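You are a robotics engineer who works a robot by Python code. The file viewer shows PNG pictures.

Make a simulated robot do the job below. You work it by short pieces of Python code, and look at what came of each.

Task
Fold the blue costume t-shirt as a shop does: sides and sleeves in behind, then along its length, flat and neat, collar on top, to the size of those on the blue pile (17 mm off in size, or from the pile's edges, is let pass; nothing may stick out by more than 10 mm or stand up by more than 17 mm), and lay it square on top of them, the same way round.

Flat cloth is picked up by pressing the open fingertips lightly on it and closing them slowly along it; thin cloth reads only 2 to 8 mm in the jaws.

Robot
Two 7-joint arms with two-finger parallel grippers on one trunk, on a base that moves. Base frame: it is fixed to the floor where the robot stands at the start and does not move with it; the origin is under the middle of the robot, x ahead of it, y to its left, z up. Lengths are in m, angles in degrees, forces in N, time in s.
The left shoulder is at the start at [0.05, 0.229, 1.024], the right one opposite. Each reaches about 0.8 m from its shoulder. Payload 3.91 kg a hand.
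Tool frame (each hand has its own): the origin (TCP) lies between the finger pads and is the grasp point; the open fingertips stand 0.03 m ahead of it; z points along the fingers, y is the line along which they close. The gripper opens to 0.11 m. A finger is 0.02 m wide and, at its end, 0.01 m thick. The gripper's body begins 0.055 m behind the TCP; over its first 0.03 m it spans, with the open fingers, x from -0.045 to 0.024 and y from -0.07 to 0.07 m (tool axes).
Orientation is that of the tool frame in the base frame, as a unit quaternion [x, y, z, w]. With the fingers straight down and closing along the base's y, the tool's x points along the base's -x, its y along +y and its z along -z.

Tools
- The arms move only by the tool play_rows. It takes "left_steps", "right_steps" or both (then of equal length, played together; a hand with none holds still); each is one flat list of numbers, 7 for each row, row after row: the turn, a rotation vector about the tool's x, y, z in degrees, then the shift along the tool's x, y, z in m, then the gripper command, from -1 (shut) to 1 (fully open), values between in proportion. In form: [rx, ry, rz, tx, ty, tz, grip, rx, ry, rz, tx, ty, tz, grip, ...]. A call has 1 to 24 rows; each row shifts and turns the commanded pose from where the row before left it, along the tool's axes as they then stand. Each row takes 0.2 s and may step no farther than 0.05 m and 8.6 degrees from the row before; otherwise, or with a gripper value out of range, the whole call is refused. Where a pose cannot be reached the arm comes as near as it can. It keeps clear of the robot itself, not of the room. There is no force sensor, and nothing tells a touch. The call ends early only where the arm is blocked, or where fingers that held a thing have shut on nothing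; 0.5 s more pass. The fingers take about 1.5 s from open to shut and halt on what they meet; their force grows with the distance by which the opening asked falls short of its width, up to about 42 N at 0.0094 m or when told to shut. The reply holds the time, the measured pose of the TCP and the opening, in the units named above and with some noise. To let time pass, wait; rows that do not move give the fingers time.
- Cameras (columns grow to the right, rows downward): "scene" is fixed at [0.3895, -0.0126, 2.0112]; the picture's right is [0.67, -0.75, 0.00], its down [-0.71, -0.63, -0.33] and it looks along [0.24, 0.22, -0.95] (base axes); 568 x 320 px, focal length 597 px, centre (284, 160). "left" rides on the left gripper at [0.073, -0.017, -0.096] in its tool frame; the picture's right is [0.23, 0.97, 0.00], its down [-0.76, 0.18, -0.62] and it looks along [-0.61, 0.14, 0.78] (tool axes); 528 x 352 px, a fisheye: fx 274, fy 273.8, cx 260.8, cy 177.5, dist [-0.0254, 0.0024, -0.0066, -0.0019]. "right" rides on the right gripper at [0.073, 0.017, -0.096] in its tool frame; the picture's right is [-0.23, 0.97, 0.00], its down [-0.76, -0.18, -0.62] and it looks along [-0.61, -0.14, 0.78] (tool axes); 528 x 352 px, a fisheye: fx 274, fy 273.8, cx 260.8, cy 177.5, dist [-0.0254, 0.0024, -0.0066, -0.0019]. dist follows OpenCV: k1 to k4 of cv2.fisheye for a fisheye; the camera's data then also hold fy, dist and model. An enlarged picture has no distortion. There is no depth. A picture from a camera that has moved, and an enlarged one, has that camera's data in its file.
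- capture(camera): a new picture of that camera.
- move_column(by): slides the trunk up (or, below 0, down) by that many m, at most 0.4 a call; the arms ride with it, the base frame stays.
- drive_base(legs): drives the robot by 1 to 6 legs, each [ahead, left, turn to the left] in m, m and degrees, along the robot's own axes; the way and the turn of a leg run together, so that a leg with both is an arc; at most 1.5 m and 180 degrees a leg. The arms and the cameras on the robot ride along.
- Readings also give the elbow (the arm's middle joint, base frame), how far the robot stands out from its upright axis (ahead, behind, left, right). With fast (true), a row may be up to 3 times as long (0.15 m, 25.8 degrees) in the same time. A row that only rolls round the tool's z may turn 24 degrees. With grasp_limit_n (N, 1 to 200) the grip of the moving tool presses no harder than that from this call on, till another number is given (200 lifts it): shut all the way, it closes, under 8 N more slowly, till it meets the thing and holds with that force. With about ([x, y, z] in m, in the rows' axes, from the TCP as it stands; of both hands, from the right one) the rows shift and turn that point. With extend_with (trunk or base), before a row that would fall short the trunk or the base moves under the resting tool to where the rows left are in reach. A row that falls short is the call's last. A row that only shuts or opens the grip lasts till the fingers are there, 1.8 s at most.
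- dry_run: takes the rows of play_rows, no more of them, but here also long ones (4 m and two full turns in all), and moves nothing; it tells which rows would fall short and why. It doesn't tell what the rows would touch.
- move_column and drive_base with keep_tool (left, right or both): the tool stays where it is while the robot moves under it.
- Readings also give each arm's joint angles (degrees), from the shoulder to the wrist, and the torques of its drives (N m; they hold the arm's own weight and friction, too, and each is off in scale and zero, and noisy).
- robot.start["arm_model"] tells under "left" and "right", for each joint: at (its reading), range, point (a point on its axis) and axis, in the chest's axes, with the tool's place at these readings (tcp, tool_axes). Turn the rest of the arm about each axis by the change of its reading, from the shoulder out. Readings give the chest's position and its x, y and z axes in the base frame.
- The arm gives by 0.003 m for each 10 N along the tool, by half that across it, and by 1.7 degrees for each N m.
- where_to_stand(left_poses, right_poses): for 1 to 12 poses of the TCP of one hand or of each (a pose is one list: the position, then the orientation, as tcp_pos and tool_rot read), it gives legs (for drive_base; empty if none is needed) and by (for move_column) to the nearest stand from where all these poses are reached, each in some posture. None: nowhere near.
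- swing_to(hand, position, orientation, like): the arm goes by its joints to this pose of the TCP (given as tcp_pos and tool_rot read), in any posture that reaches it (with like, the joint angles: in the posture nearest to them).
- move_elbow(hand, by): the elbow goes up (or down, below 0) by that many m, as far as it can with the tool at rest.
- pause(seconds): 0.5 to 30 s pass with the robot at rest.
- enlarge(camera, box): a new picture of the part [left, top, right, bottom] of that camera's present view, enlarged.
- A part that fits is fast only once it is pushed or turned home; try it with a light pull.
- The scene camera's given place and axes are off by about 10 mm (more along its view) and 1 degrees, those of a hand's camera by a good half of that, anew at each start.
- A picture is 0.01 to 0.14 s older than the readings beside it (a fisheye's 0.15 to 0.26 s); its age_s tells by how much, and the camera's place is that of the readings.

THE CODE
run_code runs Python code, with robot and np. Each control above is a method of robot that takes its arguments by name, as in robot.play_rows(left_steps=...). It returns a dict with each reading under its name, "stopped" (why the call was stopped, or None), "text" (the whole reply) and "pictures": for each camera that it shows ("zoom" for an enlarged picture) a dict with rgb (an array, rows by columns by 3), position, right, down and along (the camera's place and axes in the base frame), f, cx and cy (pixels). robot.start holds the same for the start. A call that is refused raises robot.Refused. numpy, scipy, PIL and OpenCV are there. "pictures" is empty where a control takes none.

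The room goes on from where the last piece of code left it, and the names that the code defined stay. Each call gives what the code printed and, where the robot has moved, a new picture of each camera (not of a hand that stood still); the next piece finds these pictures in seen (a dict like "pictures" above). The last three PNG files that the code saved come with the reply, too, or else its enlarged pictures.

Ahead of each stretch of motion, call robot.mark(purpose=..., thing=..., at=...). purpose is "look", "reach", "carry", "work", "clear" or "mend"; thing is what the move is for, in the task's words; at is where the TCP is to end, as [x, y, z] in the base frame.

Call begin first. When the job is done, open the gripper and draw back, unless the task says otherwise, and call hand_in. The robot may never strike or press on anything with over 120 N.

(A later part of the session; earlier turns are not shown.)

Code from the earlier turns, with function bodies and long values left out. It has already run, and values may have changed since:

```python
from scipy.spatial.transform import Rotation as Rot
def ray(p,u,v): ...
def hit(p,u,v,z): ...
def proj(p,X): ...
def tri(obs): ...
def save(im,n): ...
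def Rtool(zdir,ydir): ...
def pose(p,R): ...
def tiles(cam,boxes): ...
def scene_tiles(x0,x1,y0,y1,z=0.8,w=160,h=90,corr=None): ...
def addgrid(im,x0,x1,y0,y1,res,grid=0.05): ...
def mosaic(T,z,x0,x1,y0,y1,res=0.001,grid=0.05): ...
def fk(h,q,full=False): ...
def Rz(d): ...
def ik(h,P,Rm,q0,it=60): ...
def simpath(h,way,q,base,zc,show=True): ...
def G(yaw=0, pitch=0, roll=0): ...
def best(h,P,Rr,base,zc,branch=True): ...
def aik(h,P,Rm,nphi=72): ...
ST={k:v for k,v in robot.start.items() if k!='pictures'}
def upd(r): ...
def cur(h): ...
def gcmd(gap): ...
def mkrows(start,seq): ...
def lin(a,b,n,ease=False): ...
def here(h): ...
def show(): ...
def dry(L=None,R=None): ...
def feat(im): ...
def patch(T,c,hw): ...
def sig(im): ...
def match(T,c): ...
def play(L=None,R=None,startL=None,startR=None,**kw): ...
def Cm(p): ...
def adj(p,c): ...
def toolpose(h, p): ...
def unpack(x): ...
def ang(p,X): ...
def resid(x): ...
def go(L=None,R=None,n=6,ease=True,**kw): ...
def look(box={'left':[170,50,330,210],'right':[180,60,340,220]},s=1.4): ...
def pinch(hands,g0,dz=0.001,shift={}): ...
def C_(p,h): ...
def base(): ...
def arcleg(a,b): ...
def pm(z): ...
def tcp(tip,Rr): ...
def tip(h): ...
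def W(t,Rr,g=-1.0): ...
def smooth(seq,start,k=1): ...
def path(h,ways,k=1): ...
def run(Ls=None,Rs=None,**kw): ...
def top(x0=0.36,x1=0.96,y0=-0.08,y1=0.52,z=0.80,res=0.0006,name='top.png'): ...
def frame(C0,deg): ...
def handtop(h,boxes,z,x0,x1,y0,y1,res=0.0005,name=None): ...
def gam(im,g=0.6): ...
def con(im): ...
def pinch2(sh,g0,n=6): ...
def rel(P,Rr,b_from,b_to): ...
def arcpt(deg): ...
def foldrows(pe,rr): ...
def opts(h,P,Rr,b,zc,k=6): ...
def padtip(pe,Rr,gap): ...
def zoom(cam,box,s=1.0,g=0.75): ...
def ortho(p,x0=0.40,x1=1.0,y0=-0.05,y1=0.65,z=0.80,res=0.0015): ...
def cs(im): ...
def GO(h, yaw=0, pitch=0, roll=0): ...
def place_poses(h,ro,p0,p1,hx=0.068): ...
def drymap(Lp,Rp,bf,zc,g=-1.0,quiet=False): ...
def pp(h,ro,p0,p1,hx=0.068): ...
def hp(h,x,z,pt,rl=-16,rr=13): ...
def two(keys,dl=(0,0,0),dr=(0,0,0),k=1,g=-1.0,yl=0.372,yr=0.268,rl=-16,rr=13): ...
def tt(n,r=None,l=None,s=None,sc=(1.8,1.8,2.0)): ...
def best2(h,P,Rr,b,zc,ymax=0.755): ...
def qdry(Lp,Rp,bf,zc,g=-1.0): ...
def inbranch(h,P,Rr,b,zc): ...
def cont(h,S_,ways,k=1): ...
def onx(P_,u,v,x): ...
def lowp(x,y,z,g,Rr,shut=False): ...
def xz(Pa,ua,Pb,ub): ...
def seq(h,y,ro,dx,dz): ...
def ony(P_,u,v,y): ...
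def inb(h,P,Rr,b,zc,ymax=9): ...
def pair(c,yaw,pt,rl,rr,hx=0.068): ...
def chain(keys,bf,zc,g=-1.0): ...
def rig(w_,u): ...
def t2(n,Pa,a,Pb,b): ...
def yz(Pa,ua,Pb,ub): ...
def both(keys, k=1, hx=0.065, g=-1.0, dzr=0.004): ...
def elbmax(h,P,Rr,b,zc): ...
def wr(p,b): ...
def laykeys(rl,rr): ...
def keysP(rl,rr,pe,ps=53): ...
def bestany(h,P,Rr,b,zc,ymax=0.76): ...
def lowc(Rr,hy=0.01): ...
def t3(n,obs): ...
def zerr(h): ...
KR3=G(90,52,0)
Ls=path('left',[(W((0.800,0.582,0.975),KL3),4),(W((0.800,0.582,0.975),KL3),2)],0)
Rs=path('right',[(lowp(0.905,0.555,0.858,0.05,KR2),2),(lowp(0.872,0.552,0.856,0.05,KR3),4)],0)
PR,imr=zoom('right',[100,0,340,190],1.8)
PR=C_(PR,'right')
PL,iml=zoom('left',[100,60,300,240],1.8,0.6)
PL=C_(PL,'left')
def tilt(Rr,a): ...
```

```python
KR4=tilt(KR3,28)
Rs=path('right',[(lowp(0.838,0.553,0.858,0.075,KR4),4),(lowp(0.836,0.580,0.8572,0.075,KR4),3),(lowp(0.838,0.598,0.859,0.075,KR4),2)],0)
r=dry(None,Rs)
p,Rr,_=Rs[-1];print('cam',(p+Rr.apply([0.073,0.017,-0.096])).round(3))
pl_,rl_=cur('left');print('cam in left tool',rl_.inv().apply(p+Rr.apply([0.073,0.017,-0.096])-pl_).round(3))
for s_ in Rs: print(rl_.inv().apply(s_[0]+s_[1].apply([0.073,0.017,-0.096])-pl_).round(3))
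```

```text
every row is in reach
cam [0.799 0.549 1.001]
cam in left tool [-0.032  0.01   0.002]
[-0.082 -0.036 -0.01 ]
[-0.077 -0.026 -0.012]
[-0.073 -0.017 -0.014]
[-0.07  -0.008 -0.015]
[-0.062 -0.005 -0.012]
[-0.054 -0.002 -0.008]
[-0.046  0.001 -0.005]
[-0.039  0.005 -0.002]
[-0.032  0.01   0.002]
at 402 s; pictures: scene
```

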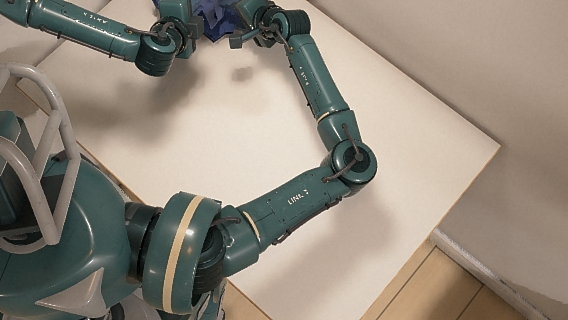

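```python
KR4=Rot.from_euler('y',30,degrees=True)*G(90,55,0)
print(KR4.apply([0,0,1]).round(2),KR4.apply([0,1,0]).round(2))
def lowest(w_,g):
    p,Rr,_=w_;return min((p+Rr.apply([a*0.01,b*(g/2+0.01),0.03]))[2] for a in(-1,1) for b in(-1,1))
Rs=path('right',[(lowp(0.842,0.553,0.860,0.065,KR4),5),(lowp(0.836,0.580,0.8585,0.065,KR4),3),(lowp(0.838,0.598,0.860,0.065,KR4),2)],0)
r=dry(None,Rs)
for s_ in Rs: print(rl_.inv().apply(s_[0]+s_[1].apply([0.082,0.019,-0.108])-pl_).round(3),round(lowest(s_,(s_[2]+1)*0.055),4))
```

```text
[-0.29  0.82 -0.5 ] [0.41 0.57 0.71]
every row is in reach
[-0.096 -0.035 -0.021] 0.8469
[-0.101 -0.026 -0.019] 0.8463
[-0.106 -0.017 -0.016] 0.8462
[-0.111 -0.009 -0.012] 0.8467
[-0.117 -0.003 -0.007] 0.8479
[-0.108 -0.    -0.005] 0.8474
[-0.1    0.002 -0.002] 0.8469
[-0.091  0.004 -0.   ] 0.8464
[-0.084  0.008  0.004] 0.8472
[-0.077  0.012  0.007] 0.8479
at 402 s; pictures: scene
```

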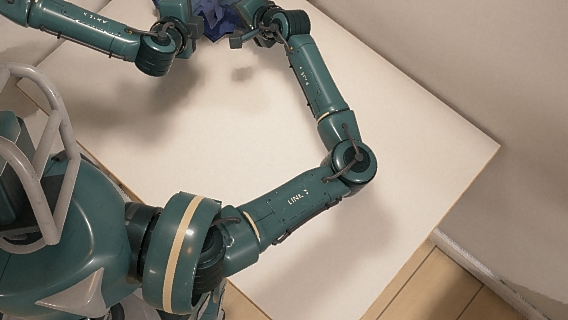

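```python
robot.mark(purpose='reach',thing='blue costume t-shirt',at=[0.86,0.59,0.90])
r=run(None,Rs[:9]);print(zerr('right'));show()
PR,imr=zoom('right',[130,20,350,200],1.8);PR=C_(PR,'right');save(imr,'r.png')
PL,iml=zoom('left',[110,30,250,170],1.8,0.6); save(iml,'l.png');PL=C_(PL,'left')
```

```text
right at [0.8585 0.5826 0.8974] err mm [-0.4 -0.5  0.2] deg [-0.2 -0.1  0.2] gap 0.065 tq [10.0, 1.87, 3.56, 2.05, 0.98, -0.37, -0.19]
[-0.4 -0.5  0.2]
left [0.7767, 0.5719, 0.9907] [0.401, 0.779, 0.393, 0.278] gap 0.0046 q [110.7, 2.5, -109.5, 99.2, 49.5, -79.1, 25.5] tq [15.68, 2.01, 6.85, -1.48, -0.5, -0.26, -0.04] elb [0.4869, 0.74, 1.192]
right [0.8585, 0.5826, 0.8974] [0.118, 0.858, 0.444, -0.229] gap 0.065 q [67.8, 31.7, -66.7, 64.2, -57.9, 60.2, -123.4] tq [10.0, 1.87, 3.56, 2.05, 0.98, -0.37, -0.19] elb [0.7291, 0.1901, 0.992]
base [0.2852, 0.3839, 27.2] chest [0.2844, 0.3843, 1.088] out [0.65, 0.3, 0.3, 0.45] t 404.7
at 405 s; pictures: scene, right, r.png, l.png
```

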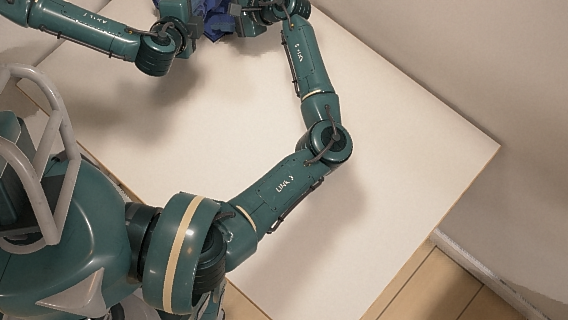

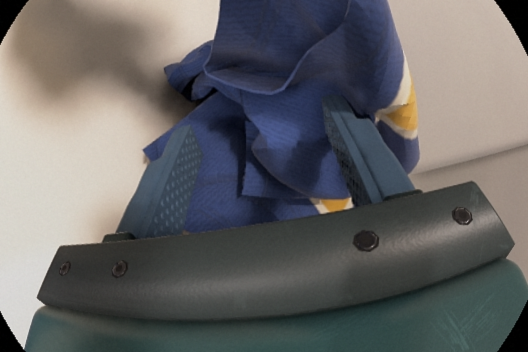

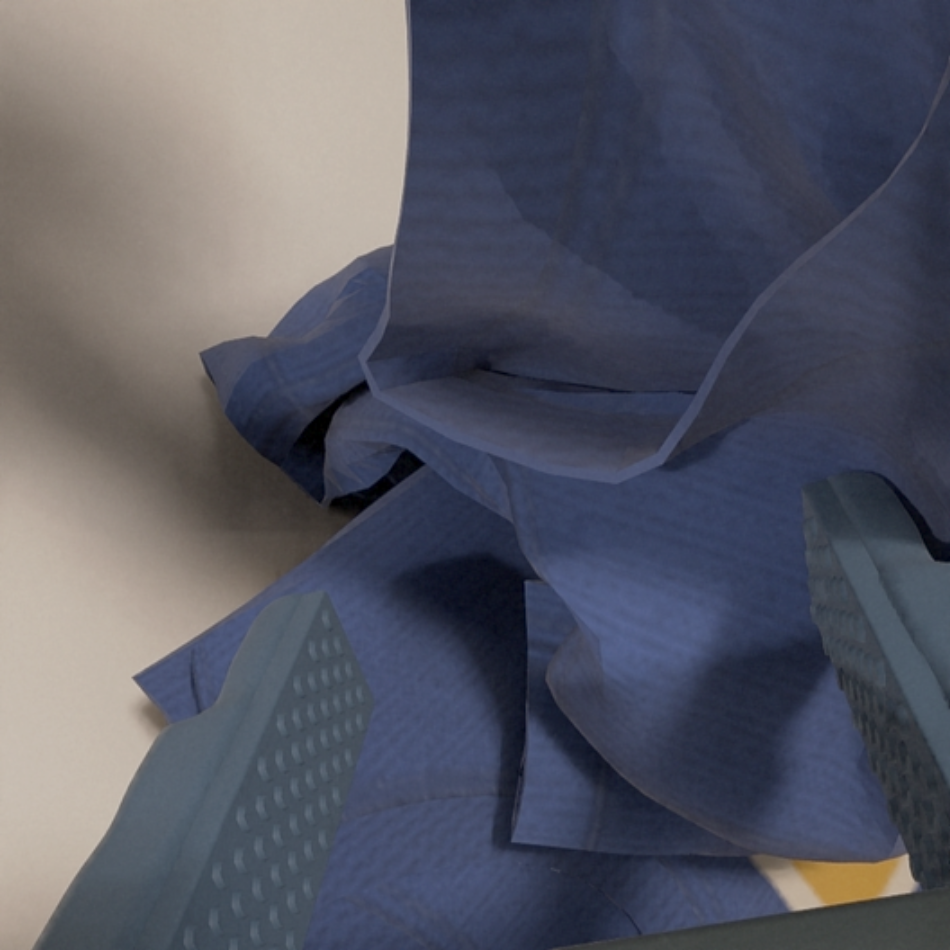

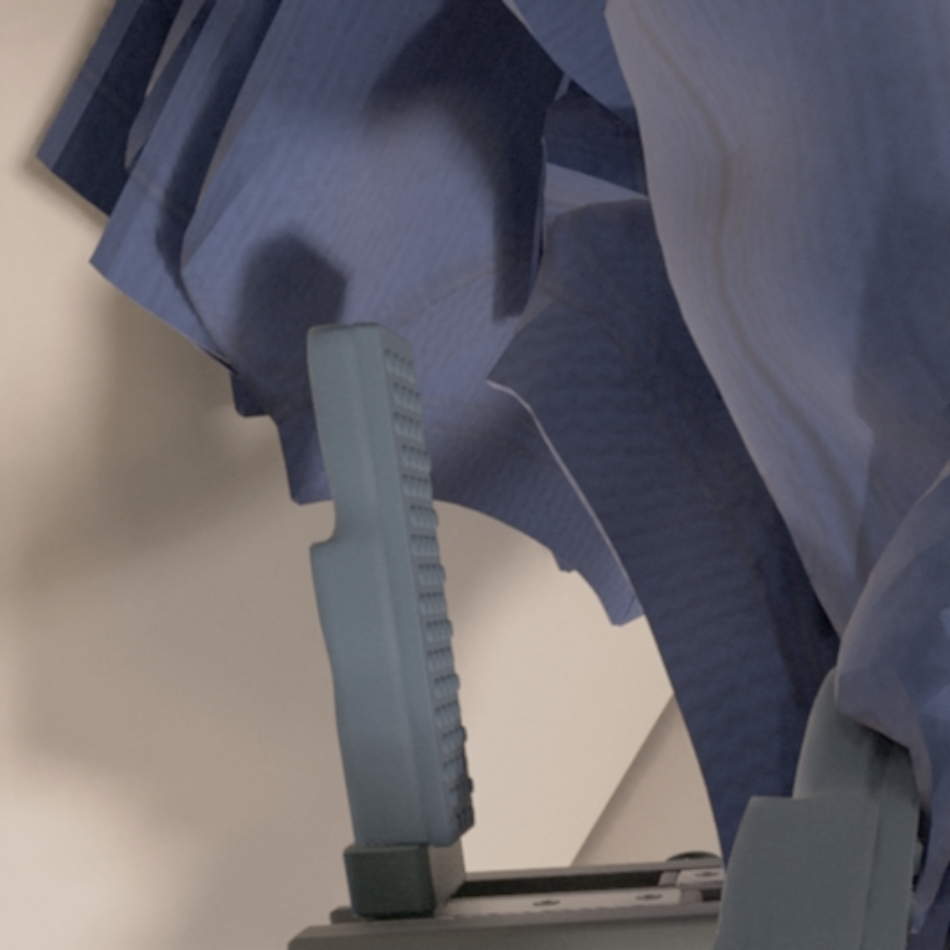

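```python
p,Rr=cur('right')
def intool(X): return Rr.inv().apply(np.array(X)-p).round(3)
for n,a,b in [('tip',(362,360),(487,382)),('rib',(495,460),(520,322)),('edge',(520,540),(545,225)),('corner',(550,680),(600,203)),('hem corner',(513,842),(540,260))]:
    X=t3(n,[(PR,a,1.8),(PL,b,1.8)]);print('   tool',intool(X))
print(hit(PR,513/1.8,842/1.8,0.843),hit(PR,527/1.8,582/1.8,0.843))
for y in (0.59,0.60,0.61,0.62): print(ony(PR,550/1.8,680/1.8,y),intool(ony(PR,550/1.8,680/1.8,y)),ony(PR,520/1.8,540/1.8,y))
print(Rr.apply([0,1,0]))
PS,ims=zoom('scene',[170,0,270,56],2.0);PS=C_(PS,'scene');save(ims,'s.png')
```

```text
tip [0.8112 0.5911 0.8928] [array([-9.1,  1.3]), array([ 8.3, -1.8])]
   tool [ 0.039 -0.018  0.023]
rib [0.8256 0.6024 0.8837] [array([-23.9,   3.1]), array([24. , -2.5])]
   tool [ 0.022 -0.012  0.033]
edge [0.8369 0.6149 0.867 ] [array([-12.3,   1.9]), array([13.7, -1.2])]
   tool [ 0.004 -0.012  0.048]
corner [0.8618 0.623  0.8472] [array([ 1.8, -0.4]), array([-2. ,  0.4])]
   tool [-0.028 -0.011  0.057]
hem corner [0.8862 0.6121 0.8197] [array([ 3.1, -0.8]), array([-3.4,  0.8])]
   tool [-0.063 -0.027  0.055]
[0.87858989 0.59767001 0.843     ] [0.84569974 0.63504696 0.843     ]
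[0.8539 0.59   0.8893] [-0.    -0.003  0.011] [0.8381 0.59   0.9003]
[0.8563 0.6    0.8762] [-0.009 -0.006  0.025] [0.8382 0.6    0.8888]
[0.8586 0.61   0.8632] [-0.017 -0.008  0.039] [0.8384 0.61   0.8773]
[0.861  0.62   0.8502] [-0.026 -0.011  0.053] [0.8385 0.62   0.8658]
[0.405976   0.57773854 0.70809721]
at 405 s; pictures: s.png
```

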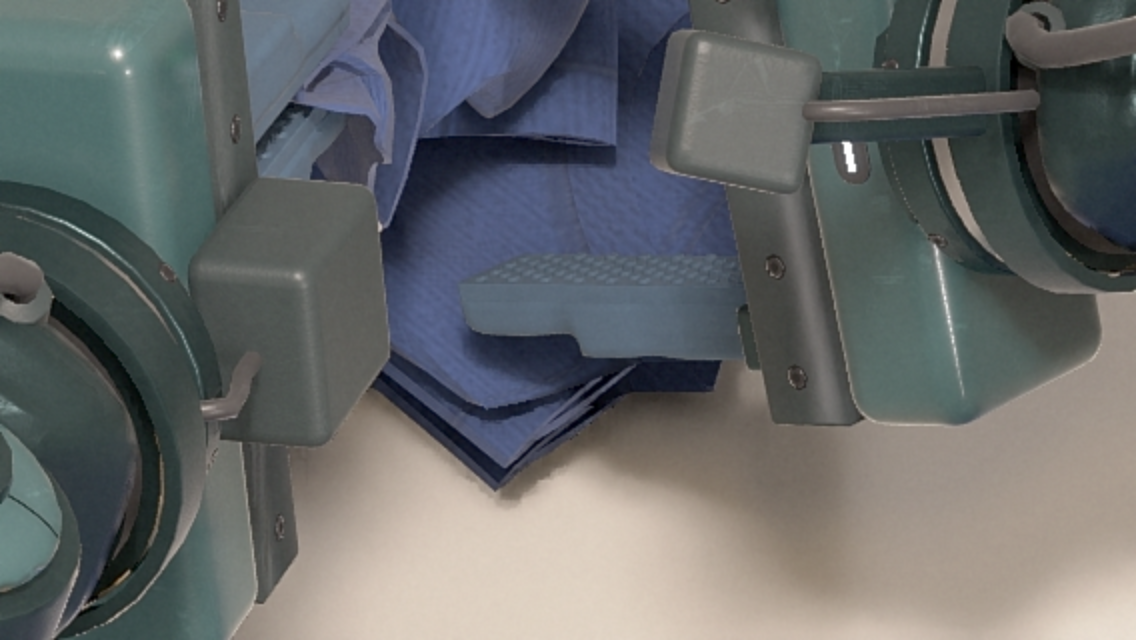

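```python
pl_,rl_=cur('left')
def info(w_):
    p,Rr,g=w_;g=(g+1)*0.055
    cam=p+Rr.apply([0.082,0.019,-0.108])
    n=Rr.apply([0,1,0]);n=n if n[2]>0 else -n
    body=min((p+Rr.apply([a,b,c])for a in(-0.045,0.024) for b in(-0.07,0.07) for c in (-0.055,-0.085)),key=lambda q:q[2])
    print('upper',(p+Rr.apply([0,0,0.03])+n*g/2).round(3),'cam',cam.round(3),'in L',rl_.inv().apply(cam-pl_).round(3),'low',round(lowest(w_,g),3),'body',body.round(3),'dir',Rr.apply([0,0,1]).round(2))
for lean,yw,pt,g in [(15,80,70,0.09),(25,80,72,0.09),(25,85,75,0.1),(30,85,75,0.08),(30,80,78,0.08)]:
    K_=Rot.from_euler('y',lean,degrees=True)*G(yw,pt,0);print(lean,yw,pt,g,end=' ');info(lowp(0.836,0.607,0.863,g,K_))
KR5=Rot.from_euler('y',28,degrees=True)*G(85,75,0)
Rs=path('right',[(lowp(0.836,0.585,0.862,0.08,KR5),4),(lowp(0.836,0.607,0.863,0.08,KR5),2)],0);r=dry(None,Rs)
```

```text
15 80 70 0.09 upper [0.863 0.637 0.943] cam [0.768 0.515 0.992] in L [-0.043 -0.023 -0.03 ] low 0.852 body [0.865 0.512 0.861] dir [ 0.07  0.93 -0.37]
25 80 72 0.09 upper [0.877 0.634 0.939] cam [0.789 0.511 0.999] in L [-0.058 -0.01  -0.019] low 0.85 body [0.863 0.512 0.853] dir [ 0.02  0.94 -0.35]
25 85 75 0.1 upper [0.879 0.633 0.95 ] cam [0.796 0.499 0.995] in L [-0.072 -0.016 -0.016] low 0.85 body [0.871 0.516 0.85 ] dir [-0.03  0.96 -0.27]
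30 85 75 0.08 upper [0.876 0.628 0.929] cam [0.803 0.497 0.989] in L [-0.077 -0.018 -0.009] low 0.85 body [0.865 0.514 0.838] dir [-0.06  0.96 -0.27]
30 80 78 0.08 upper [0.878 0.623 0.929] cam [0.791 0.5   0.989] in L [-0.068 -0.022 -0.016] low 0.85 body [0.855 0.511 0.838] dir [ 0.04  0.96 -0.26]
every row is in reach
at 405 s; pictures: scene
```

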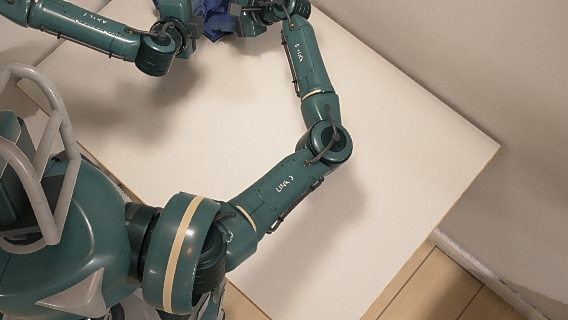

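```python
Rs=path('right',[(lowp(0.836,0.580,0.862,0.065,Rot.from_euler('y',29,degrees=True)*G(87,67,0)),3),(lowp(0.836,0.585,0.862,0.095,KR5),3)],0)
r=run(None,Rs);print(zerr('right'));show()
PR,imr=zoom('right',[110,0,370,220],1.8);PR=C_(PR,'right');save(imr,'r.png')
PL,iml=zoom('left',[110,30,250,170],1.8,0.6); save(iml,'l.png');PL=C_(PL,'left')
PS,ims=zoom('scene',[170,0,270,56],2.0);PS=C_(PS,'scene');save(ims,'s.png')
```

```text
right at [0.86   0.5681 0.9097] err mm [ 0.1 -0.3 -0.3] deg [ 0.  0. -0.] gap 0.0946 tq [8.4, 3.04, 4.49, 1.95, 0.7, -0.46, -0.14]
[ 0.1 -0.3 -0.3]
left [0.7767, 0.572, 0.9906] [0.401, 0.779, 0.393, 0.278] gap 0.0046 q [110.7, 2.5, -109.5, 99.2, 49.5, -79.1, 25.5] tq [15.76, 1.78, 6.89, -1.5, -0.49, -0.31, -0.07] elb [0.4869, 0.74, 1.192]
right [0.86, 0.5681, 0.9097] [0.181, 0.775, 0.582, -0.166] gap 0.0946 q [55.5, 40.5, -59.1, 81.5, -56.7, 36.5, -124.3] tq [8.4, 3.04, 4.49, 1.95, 0.7, -0.46, -0.14] elb [0.7062, 0.132, 0.957]
base [0.2852, 0.3839, 27.2] chest [0.2844, 0.3844, 1.088] out [0.65, 0.3, 0.3, 0.49] t 406.6
at 407 s; pictures: scene, right, r.png, l.png, s.png
```

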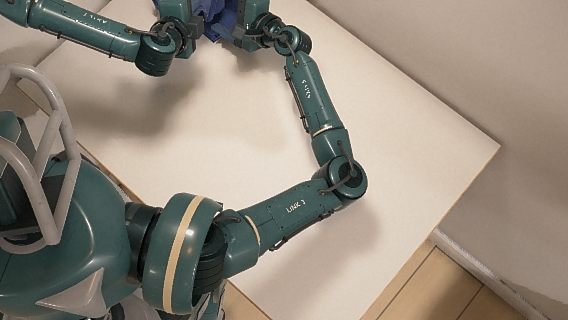

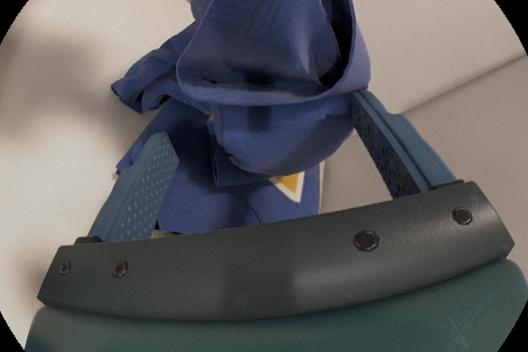

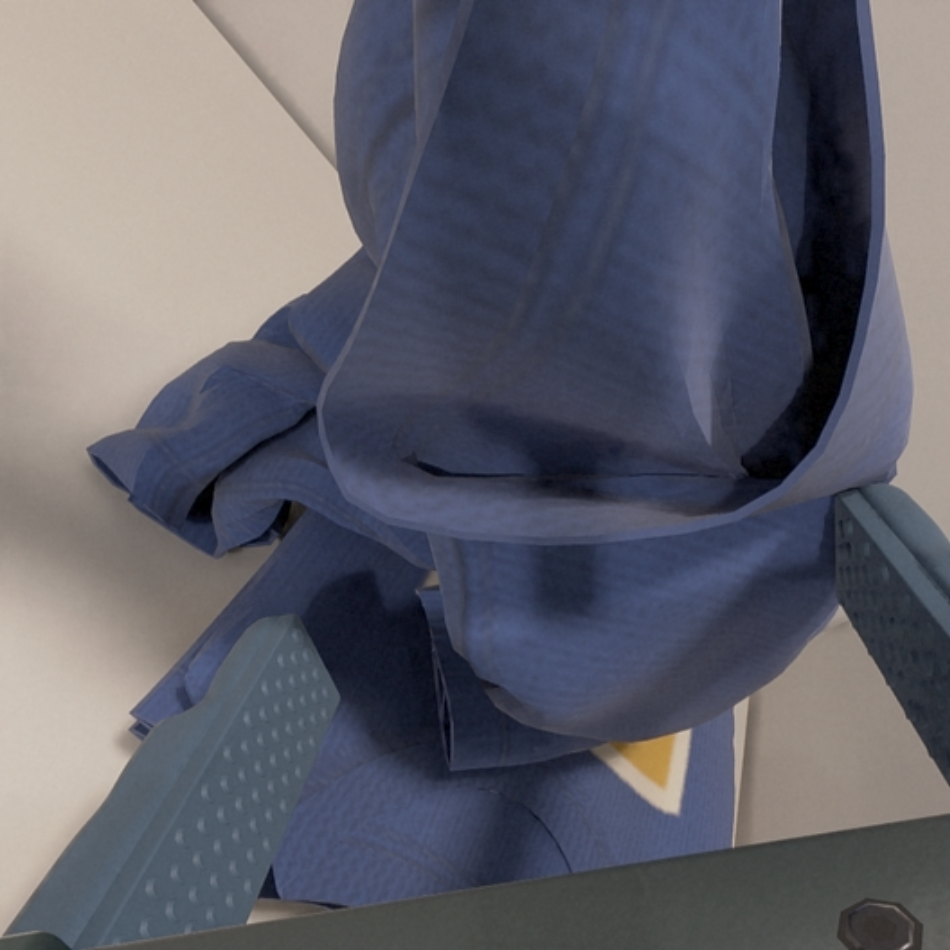

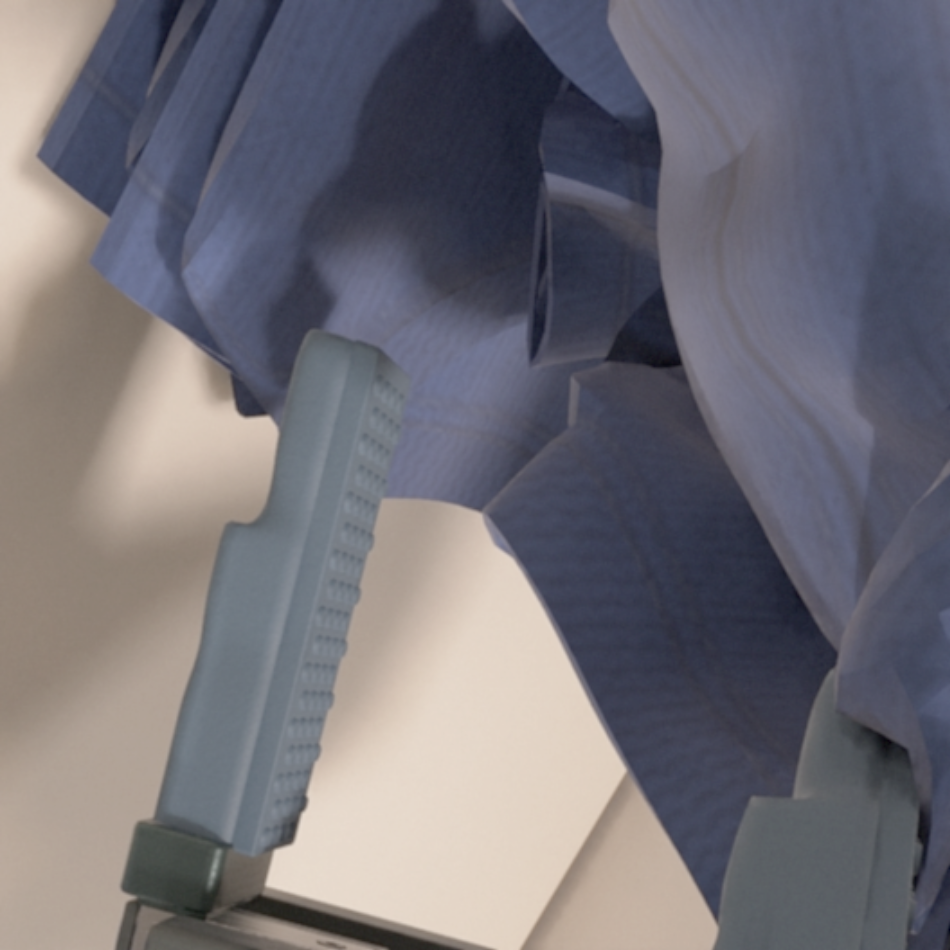

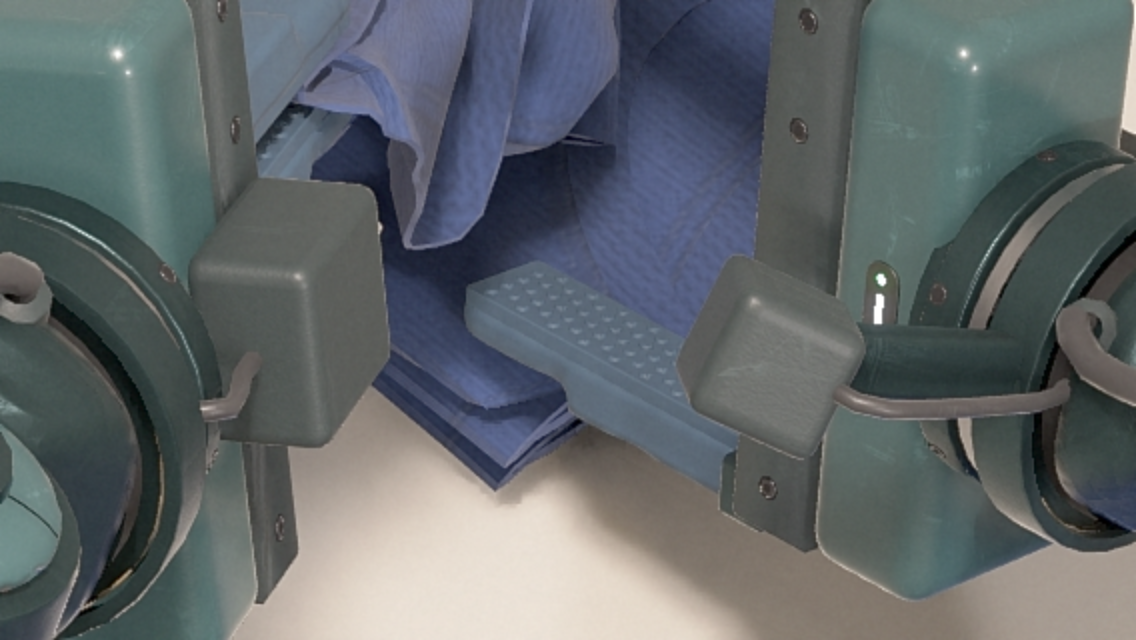

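```python
p,Rr=cur('right')
for n,a,b,c in [('tip',(320,410),(484,513),(408,247)),('rib',(430,540),(572,425),None),('edge',(455,650),(573,378),None),('corner',(495,688),(612,362),None),('hem corner',(450,768),(530,364),(613,145))]:
    X=t3(n,[(PR,a,1.8),(PL,b,1.8)]+([(PS,c,2)] if c else []));print('   tool',intool(X))
for uv in [(430,540),(455,650),(495,688),(600,740),(760,690)]:
  print(uv,[(ony(PR,uv[0]/1.8,uv[1]/1.8,y).round(3).tolist(),(proj(PL,ony(PR,uv[0]/1.8,uv[1]/1.8,y))*1.8).round().tolist()) for y in (0.585,0.60,0.615)])
```

```text
tip [0.8084 0.5769 0.9048] [array([-13.9,   3.1]), array([8.6, 2.7]), array([-1.9, -4.3])]
   tool [ 0.044 -0.026  0.012]
rib [0.8326 0.5923 0.8908] [array([-8.7,  1.6]), array([11.2,  1.7])]
   tool [ 0.017 -0.023  0.03 ]
edge [0.8533 0.5984 0.87  ] [array([-7.5,  1.5]), array([10.3,  1.6])]
   tool [-0.01  -0.029  0.04 ]
corner [0.8678 0.6046 0.8636] [array([-7.7,  1.6]), array([10.9,  2.2])]
   tool [-0.025 -0.026  0.047]
hem corner [0.8759 0.5963 0.8415] [array([-8.6,  1.7]), array([6.5, 2.4]), array([-0.8, -4.8])]
   tool [-0.043 -0.043  0.045]
(430, 540) [([0.833, 0.585, 0.9], [611.0, 505.0]), ([0.835, 0.6, 0.888], [614.0, 376.0]), ([0.838, 0.615, 0.876], [616.0, 251.0])]
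(455, 650) [([0.85, 0.585, 0.886], [608.0, 498.0]), ([0.855, 0.6, 0.872], [610.0, 381.0]), ([0.86, 0.615, 0.858], [612.0, 271.0])]
(495, 688) [([0.86, 0.585, 0.886], [642.0, 519.0]), ([0.867, 0.6, 0.872], [649.0, 411.0]), ([0.874, 0.615, 0.857], [655.0, 309.0])]
(600, 740) [([0.88, 0.585, 0.894], [741.0, 582.0]), ([0.89, 0.6, 0.881], [757.0, 489.0]), ([0.9, 0.615, 0.869], [772.0, 403.0])]
(760, 690) [([0.884, 0.585, 0.926], [891.0, 684.0]), ([0.895, 0.6, 0.918], [925.0, 601.0]), ([0.906, 0.615, 0.91], [956.0, 524.0])]
at 407 s; pictures: none, as the robot has not moved
```

```python
n_=KR5.apply([0,1,0]);d_=KR5.apply([0,0,1]);x_=KR5.apply([1,0,0]);A0=np.array([0.836,0.585,0.862])
A1=A0+0.010*n_-0.005*x_;A2=A1+0.034*d_
print(A1,A2)
Rs=path('right',[(lowp(*A1,0.11,KR5),2),(lowp(*A2,0.11,KR5),4)],0)
for s_ in Rs[1::4]: info(s_)
r=run(None,Rs);print(zerr('right'))
PR,imr=zoom('right',[110,0,400,230],1.8);PR=C_(PR,'right');save(imr,'r.png')
PL,iml=zoom('left',[110,30,250,170],1.8,0.6); save(iml,'l.png');PL=C_(PL,'left')
PS,ims=zoom('scene',[170,0,270,56],2.0);PS=C_(PS,'scene');save(ims,'s.png')
```

```text
[0.84513186 0.58714256 0.86808429] [0.84352786 0.61985907 0.85897071]
upper [0.897 0.616 0.961] cam [0.815 0.481 1.006] in L [-0.099 -0.006 -0.015] low 0.855 body [0.882 0.498 0.857] dir [-0.05  0.96 -0.27]
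upper [0.896 0.648 0.952] cam [0.813 0.513 0.997] in L [-0.069 -0.002  0.001] low 0.846 body [0.88  0.53  0.848] dir [-0.05  0.96 -0.27]
right at [0.8702 0.6053 0.9126] err mm [-0.8  0.1 -0.7] deg [ 0.  -0.1 -0.1] gap 0.1098 tq [9.45, 1.83, 3.96, 2.36, 0.74, -0.41, -0.11]
[-0.8  0.1 -0.7]
at 409 s; pictures: scene, right, r.png, l.png, s.png
```

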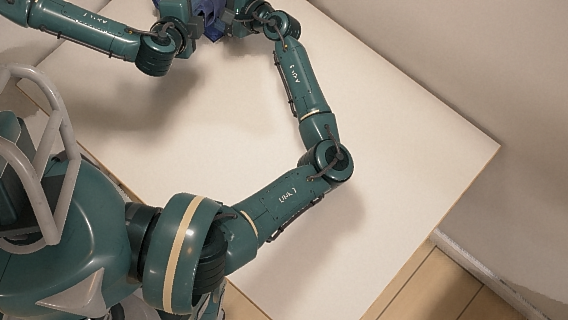

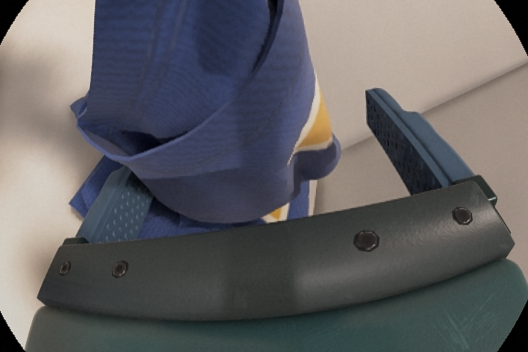

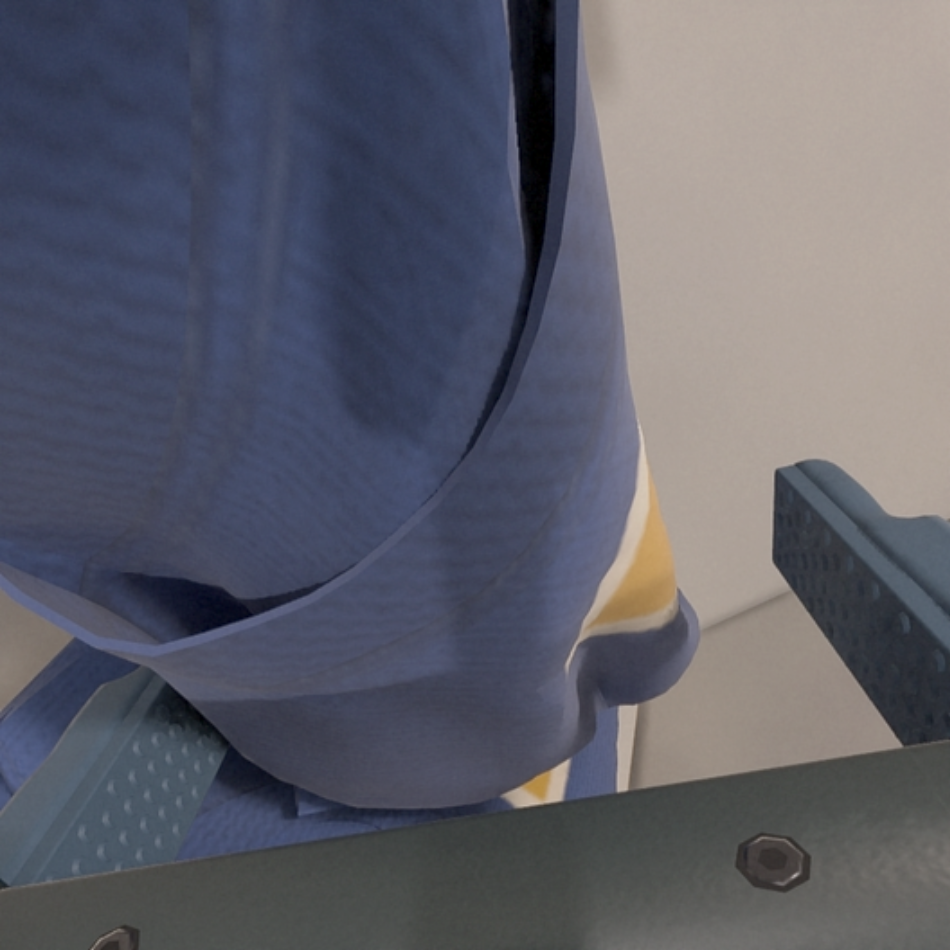

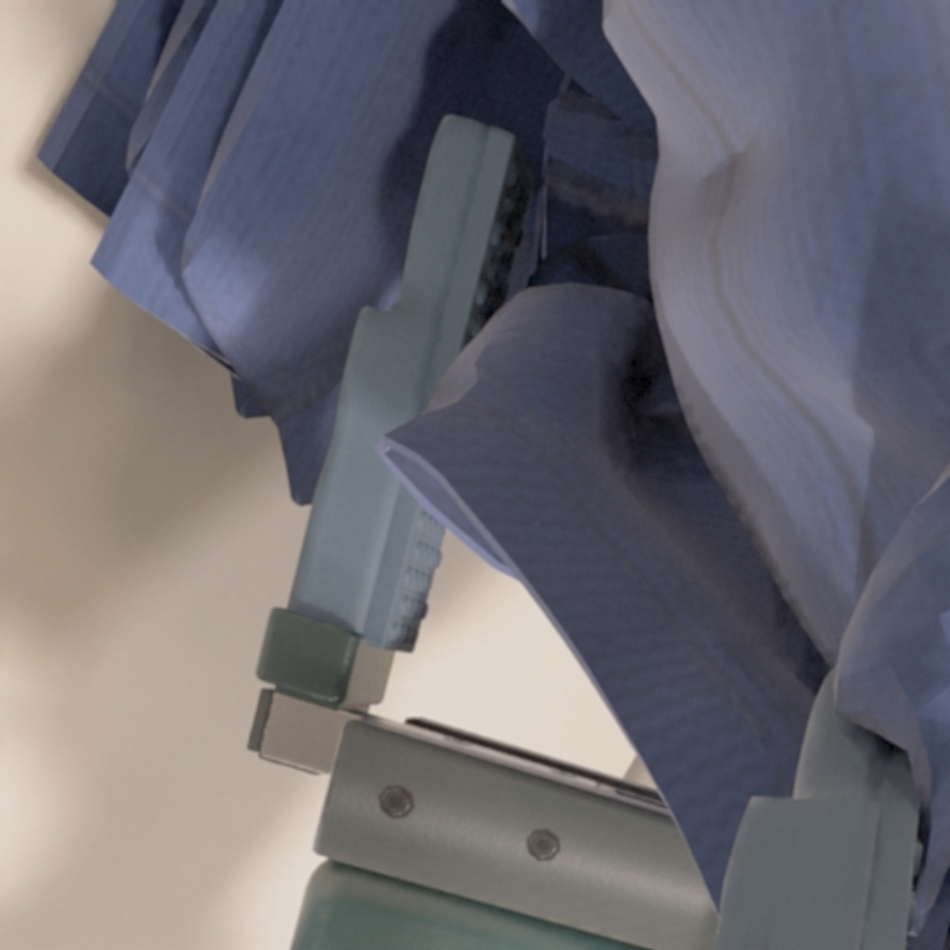

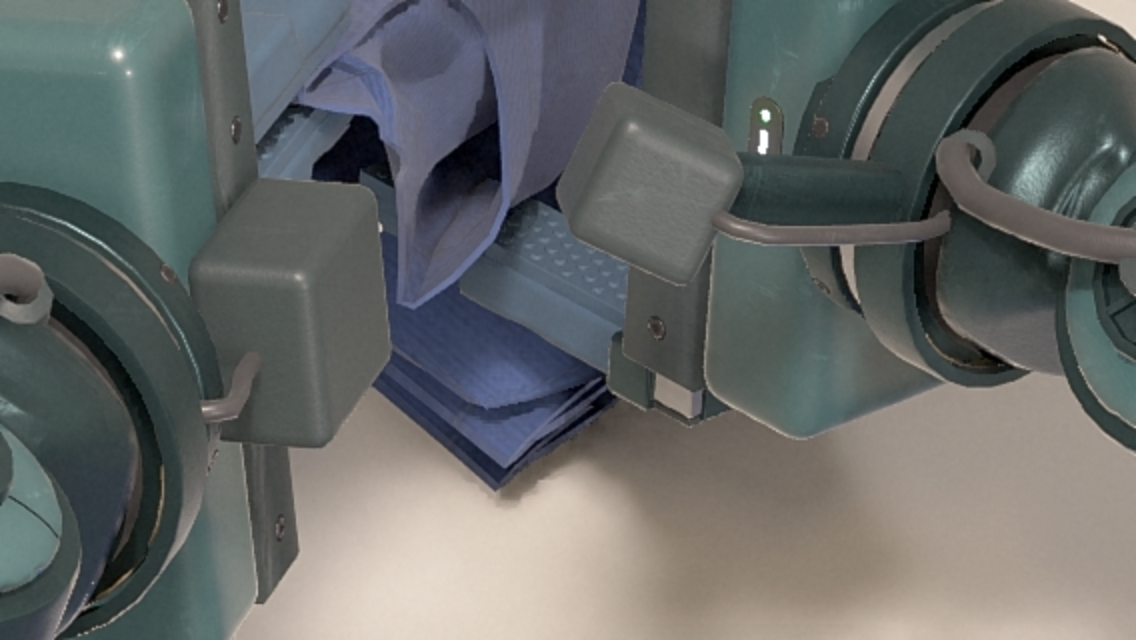

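```python
A3=A2+0.020*n_-0.003*d_
Rs=path('right',[(lowp(*(A2+0.012*n_),0.075,KR5),2),(lowp(*A3,0.035,KR5),3),(lowp(*A3,0.004,KR5),3),(lowp(*A3,0.004,KR5,True),2)],0)
r=run(None,Rs);print(zerr('right'),ST['right_finger_gap'])
PR,imr=zoom('right',[110,0,400,230],1.8);PR=C_(PR,'right');save(imr,'r.png')
PL,iml=zoom('left',[110,30,250,170],1.8,0.6); save(iml,'l.png');PL=C_(PL,'left')
print(tip('left'),tip('right'),np.linalg.norm(tip('left')-tip('right')))
```

```text
right at [0.8553 0.5938 0.8865] err mm [-0.2  0.   0.2] deg [ 0.1 -0.1 -0.1] gap 0.0072 tq [8.25, 2.53, 3.74, 2.02, 0.6, -0.32, -0.2]
[-0.2  0.   0.2] 0.0072
[0.7992346  0.58369199 0.97417591] [0.85395955 0.62268696 0.87851583] 0.11690286024133273
at 421 s; pictures: scene, right, r.png, l.png
```

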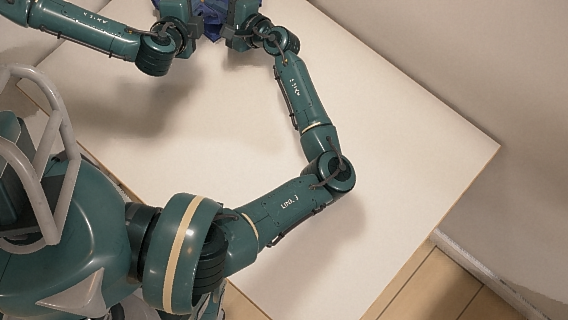

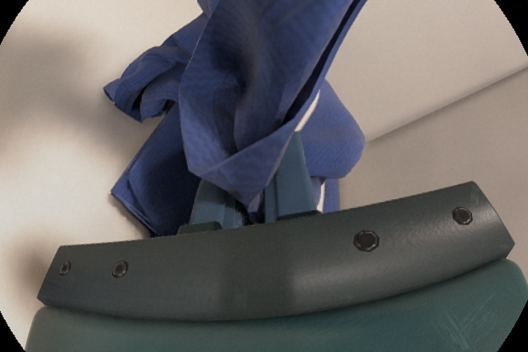

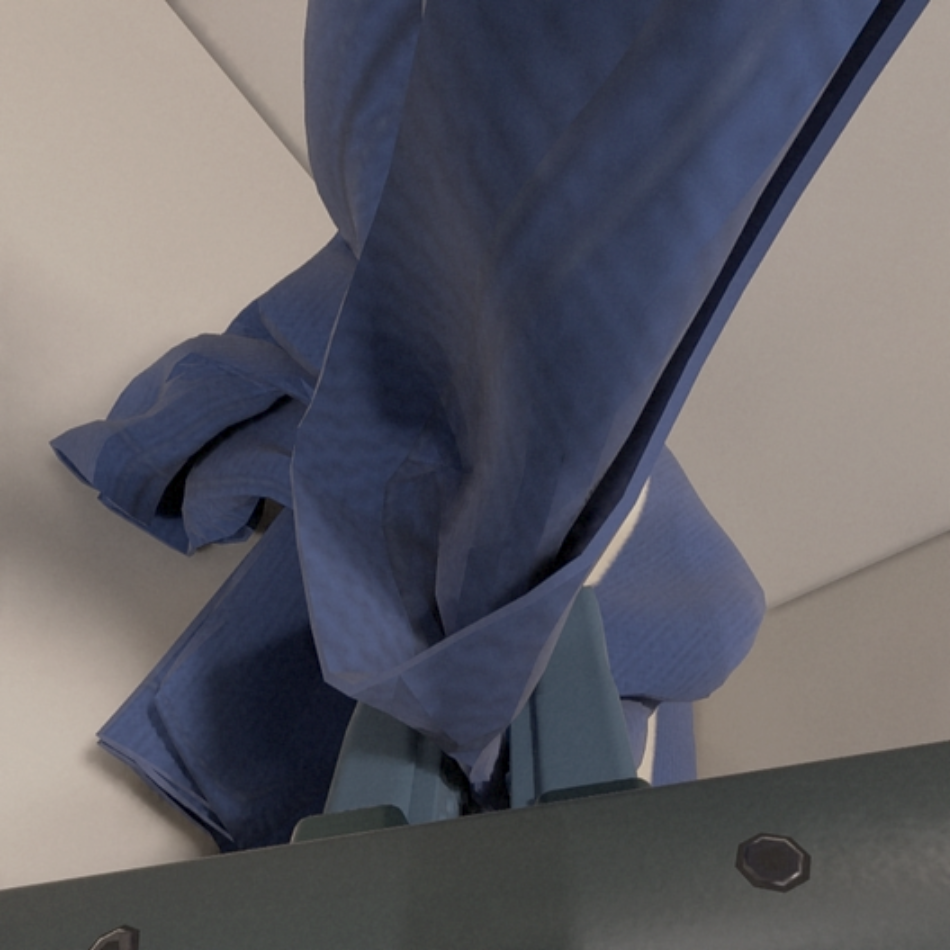

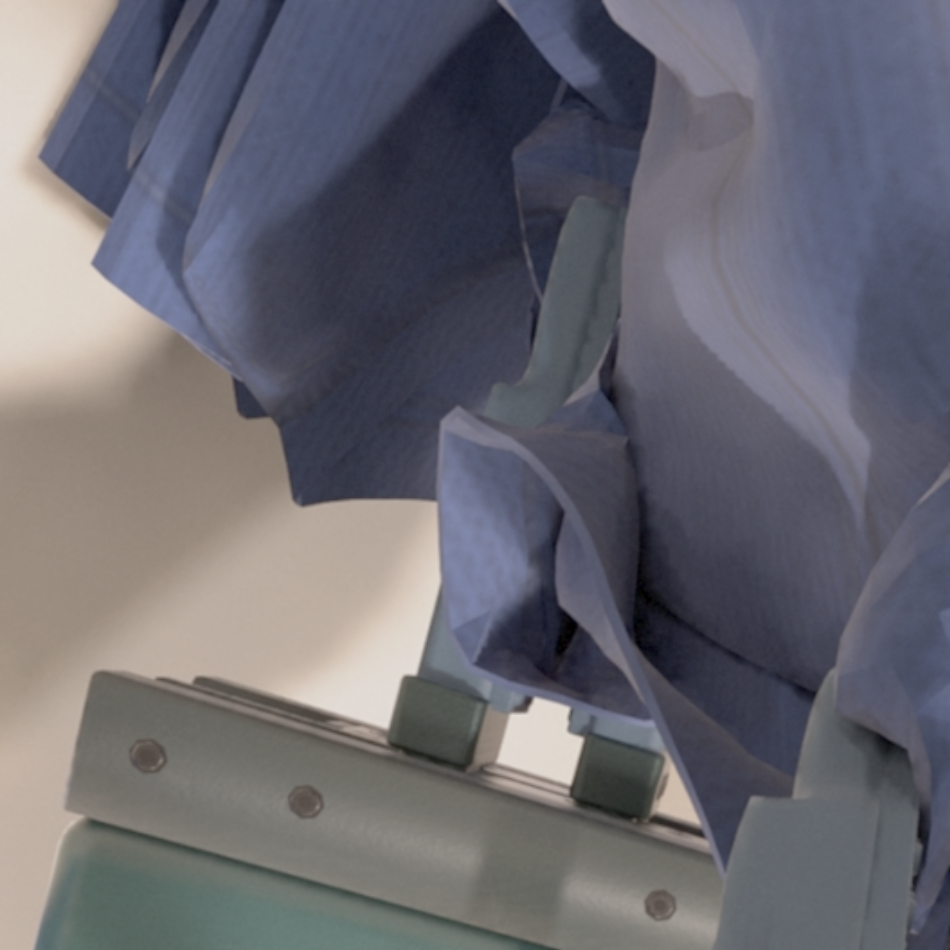

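```python
def hold(c,yw,pt,rl,rr,sep,u,off=0.027,g=-1.0):
    # c: left/right mid point at the level of the left tip; u: direction in which the cloth leaves the hands
    c=np.array(c,float);u=np.array(u,float);u/=np.linalg.norm(u);l=Rz(yw).apply([0,1,0])
    return W(c+l*sep/2,G(yw,pt,rl),g),W(c-l*sep/2+off*u+[0,0,0.004],G(yw,pt,rr),g)
def holds(keys,k=1):
    Wl=[];Wr_=[]
    for key in keys:
        a,b=hold(*key[:-1]);Wl.append((a,key[-1]));Wr_.append((b,key[-1]))
    return path('left',Wl,k),path('right',Wr_,k)
Ls=path('left',[(W((0.795,0.60,0.985),G(55,55,-13)),4),(hold((0.866,0.615,1.03),72,50,-15,6,0.128,(0.2,0.5,-0.8))[0],5)],1)
Rs=path('right',[(W((0.895,0.612,0.925),Rot.from_euler('y',15,degrees=True)*G(80,62,3)),4),(hold((0.866,0.615,1.03),72,50,-15,6,0.128,(0.2,0.5,-0.8))[1],5)],1)
for a,b in zip(Ls,Rs): print(round(np.linalg.norm(a[0]+a[1].apply([0,0,0.016])-b[0]-b[1].apply([0,0,-0.012])),3),a[1].inv().apply(b[0]+b[1].apply([0.082,0.019,-0.108])-a[0]).round(3))
d=dry(Ls,Rs)
if 'every row' in d['text']:
    robot.mark(purpose='carry',thing='blue costume t-shirt (lift it off the pile)',at=[0.79,0.62,1.05])
    r=run(Ls,Rs);show()
    PR,imr=zoom('right',[60,0,420,250],1.8);PR=C_(PR,'right');save(imr,'r.png')
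    PL,iml=zoom('left',[60,0,420,250],1.8,0.6); save(iml,'l.png');PL=C_(PL,'left')
```

```text
0.112 [-0.072 -0.024 -0.005]
0.113 [-0.078 -0.013 -0.011]
0.116 [-0.084 -0.004 -0.016]
0.12 [-0.09   0.004 -0.023]
0.122 [-0.092  0.008 -0.033]
0.124 [-0.092  0.01  -0.043]
0.128 [-0.092  0.012 -0.053]
0.132 [-0.092  0.013 -0.063]
0.137 [-0.091  0.015 -0.072]
every row is in reach
left at [0.792  0.616  1.0494] err mm [ 1.1 -0.1  0.8] deg [-0.6 -0.6 -1.1] gap 0.0034 tq [15.69, 3.87, 4.61, -1.89, 0.24, -2.97, -0.04]
right at [0.9246 0.589  1.0304] err mm [-3.8  2.5 -0.4] deg [-0.   0.3  0.2] gap 0.0068 tq [11.47, 6.51, 3.62, -2.37, -1.45, -0.99, -0.11]
left [0.792, 0.616, 1.0494] [0.2, 0.878, 0.39, 0.192] gap 0.0034 q [113.4, -2.0, -104.0, 79.7, 65.6, -92.3, 27.1] tq [15.69, 3.87, 4.61, -1.89, 0.24, -2.97, -0.04] elb [0.4909, 0.7149, 1.2071]
right [0.9246, 0.589, 1.0304] [0.119, 0.898, 0.424, 0.016] gap 0.0068 q [89.2, 32.4, -75.9, 67.8, -78.8, 54.8, -106.6] tq [11.47, 6.51, 3.62, -2.37, -1.45, -0.99, -0.11] elb [0.7439, 0.1948, 1.0899]
base [0.2852, 0.3839, 27.2] chest [0.2845, 0.3842, 1.0889] out [0.69, 0.3, 0.3, 0.45] t 423.0
at 424 s; pictures: scene, right, left, r.png, l.png
```

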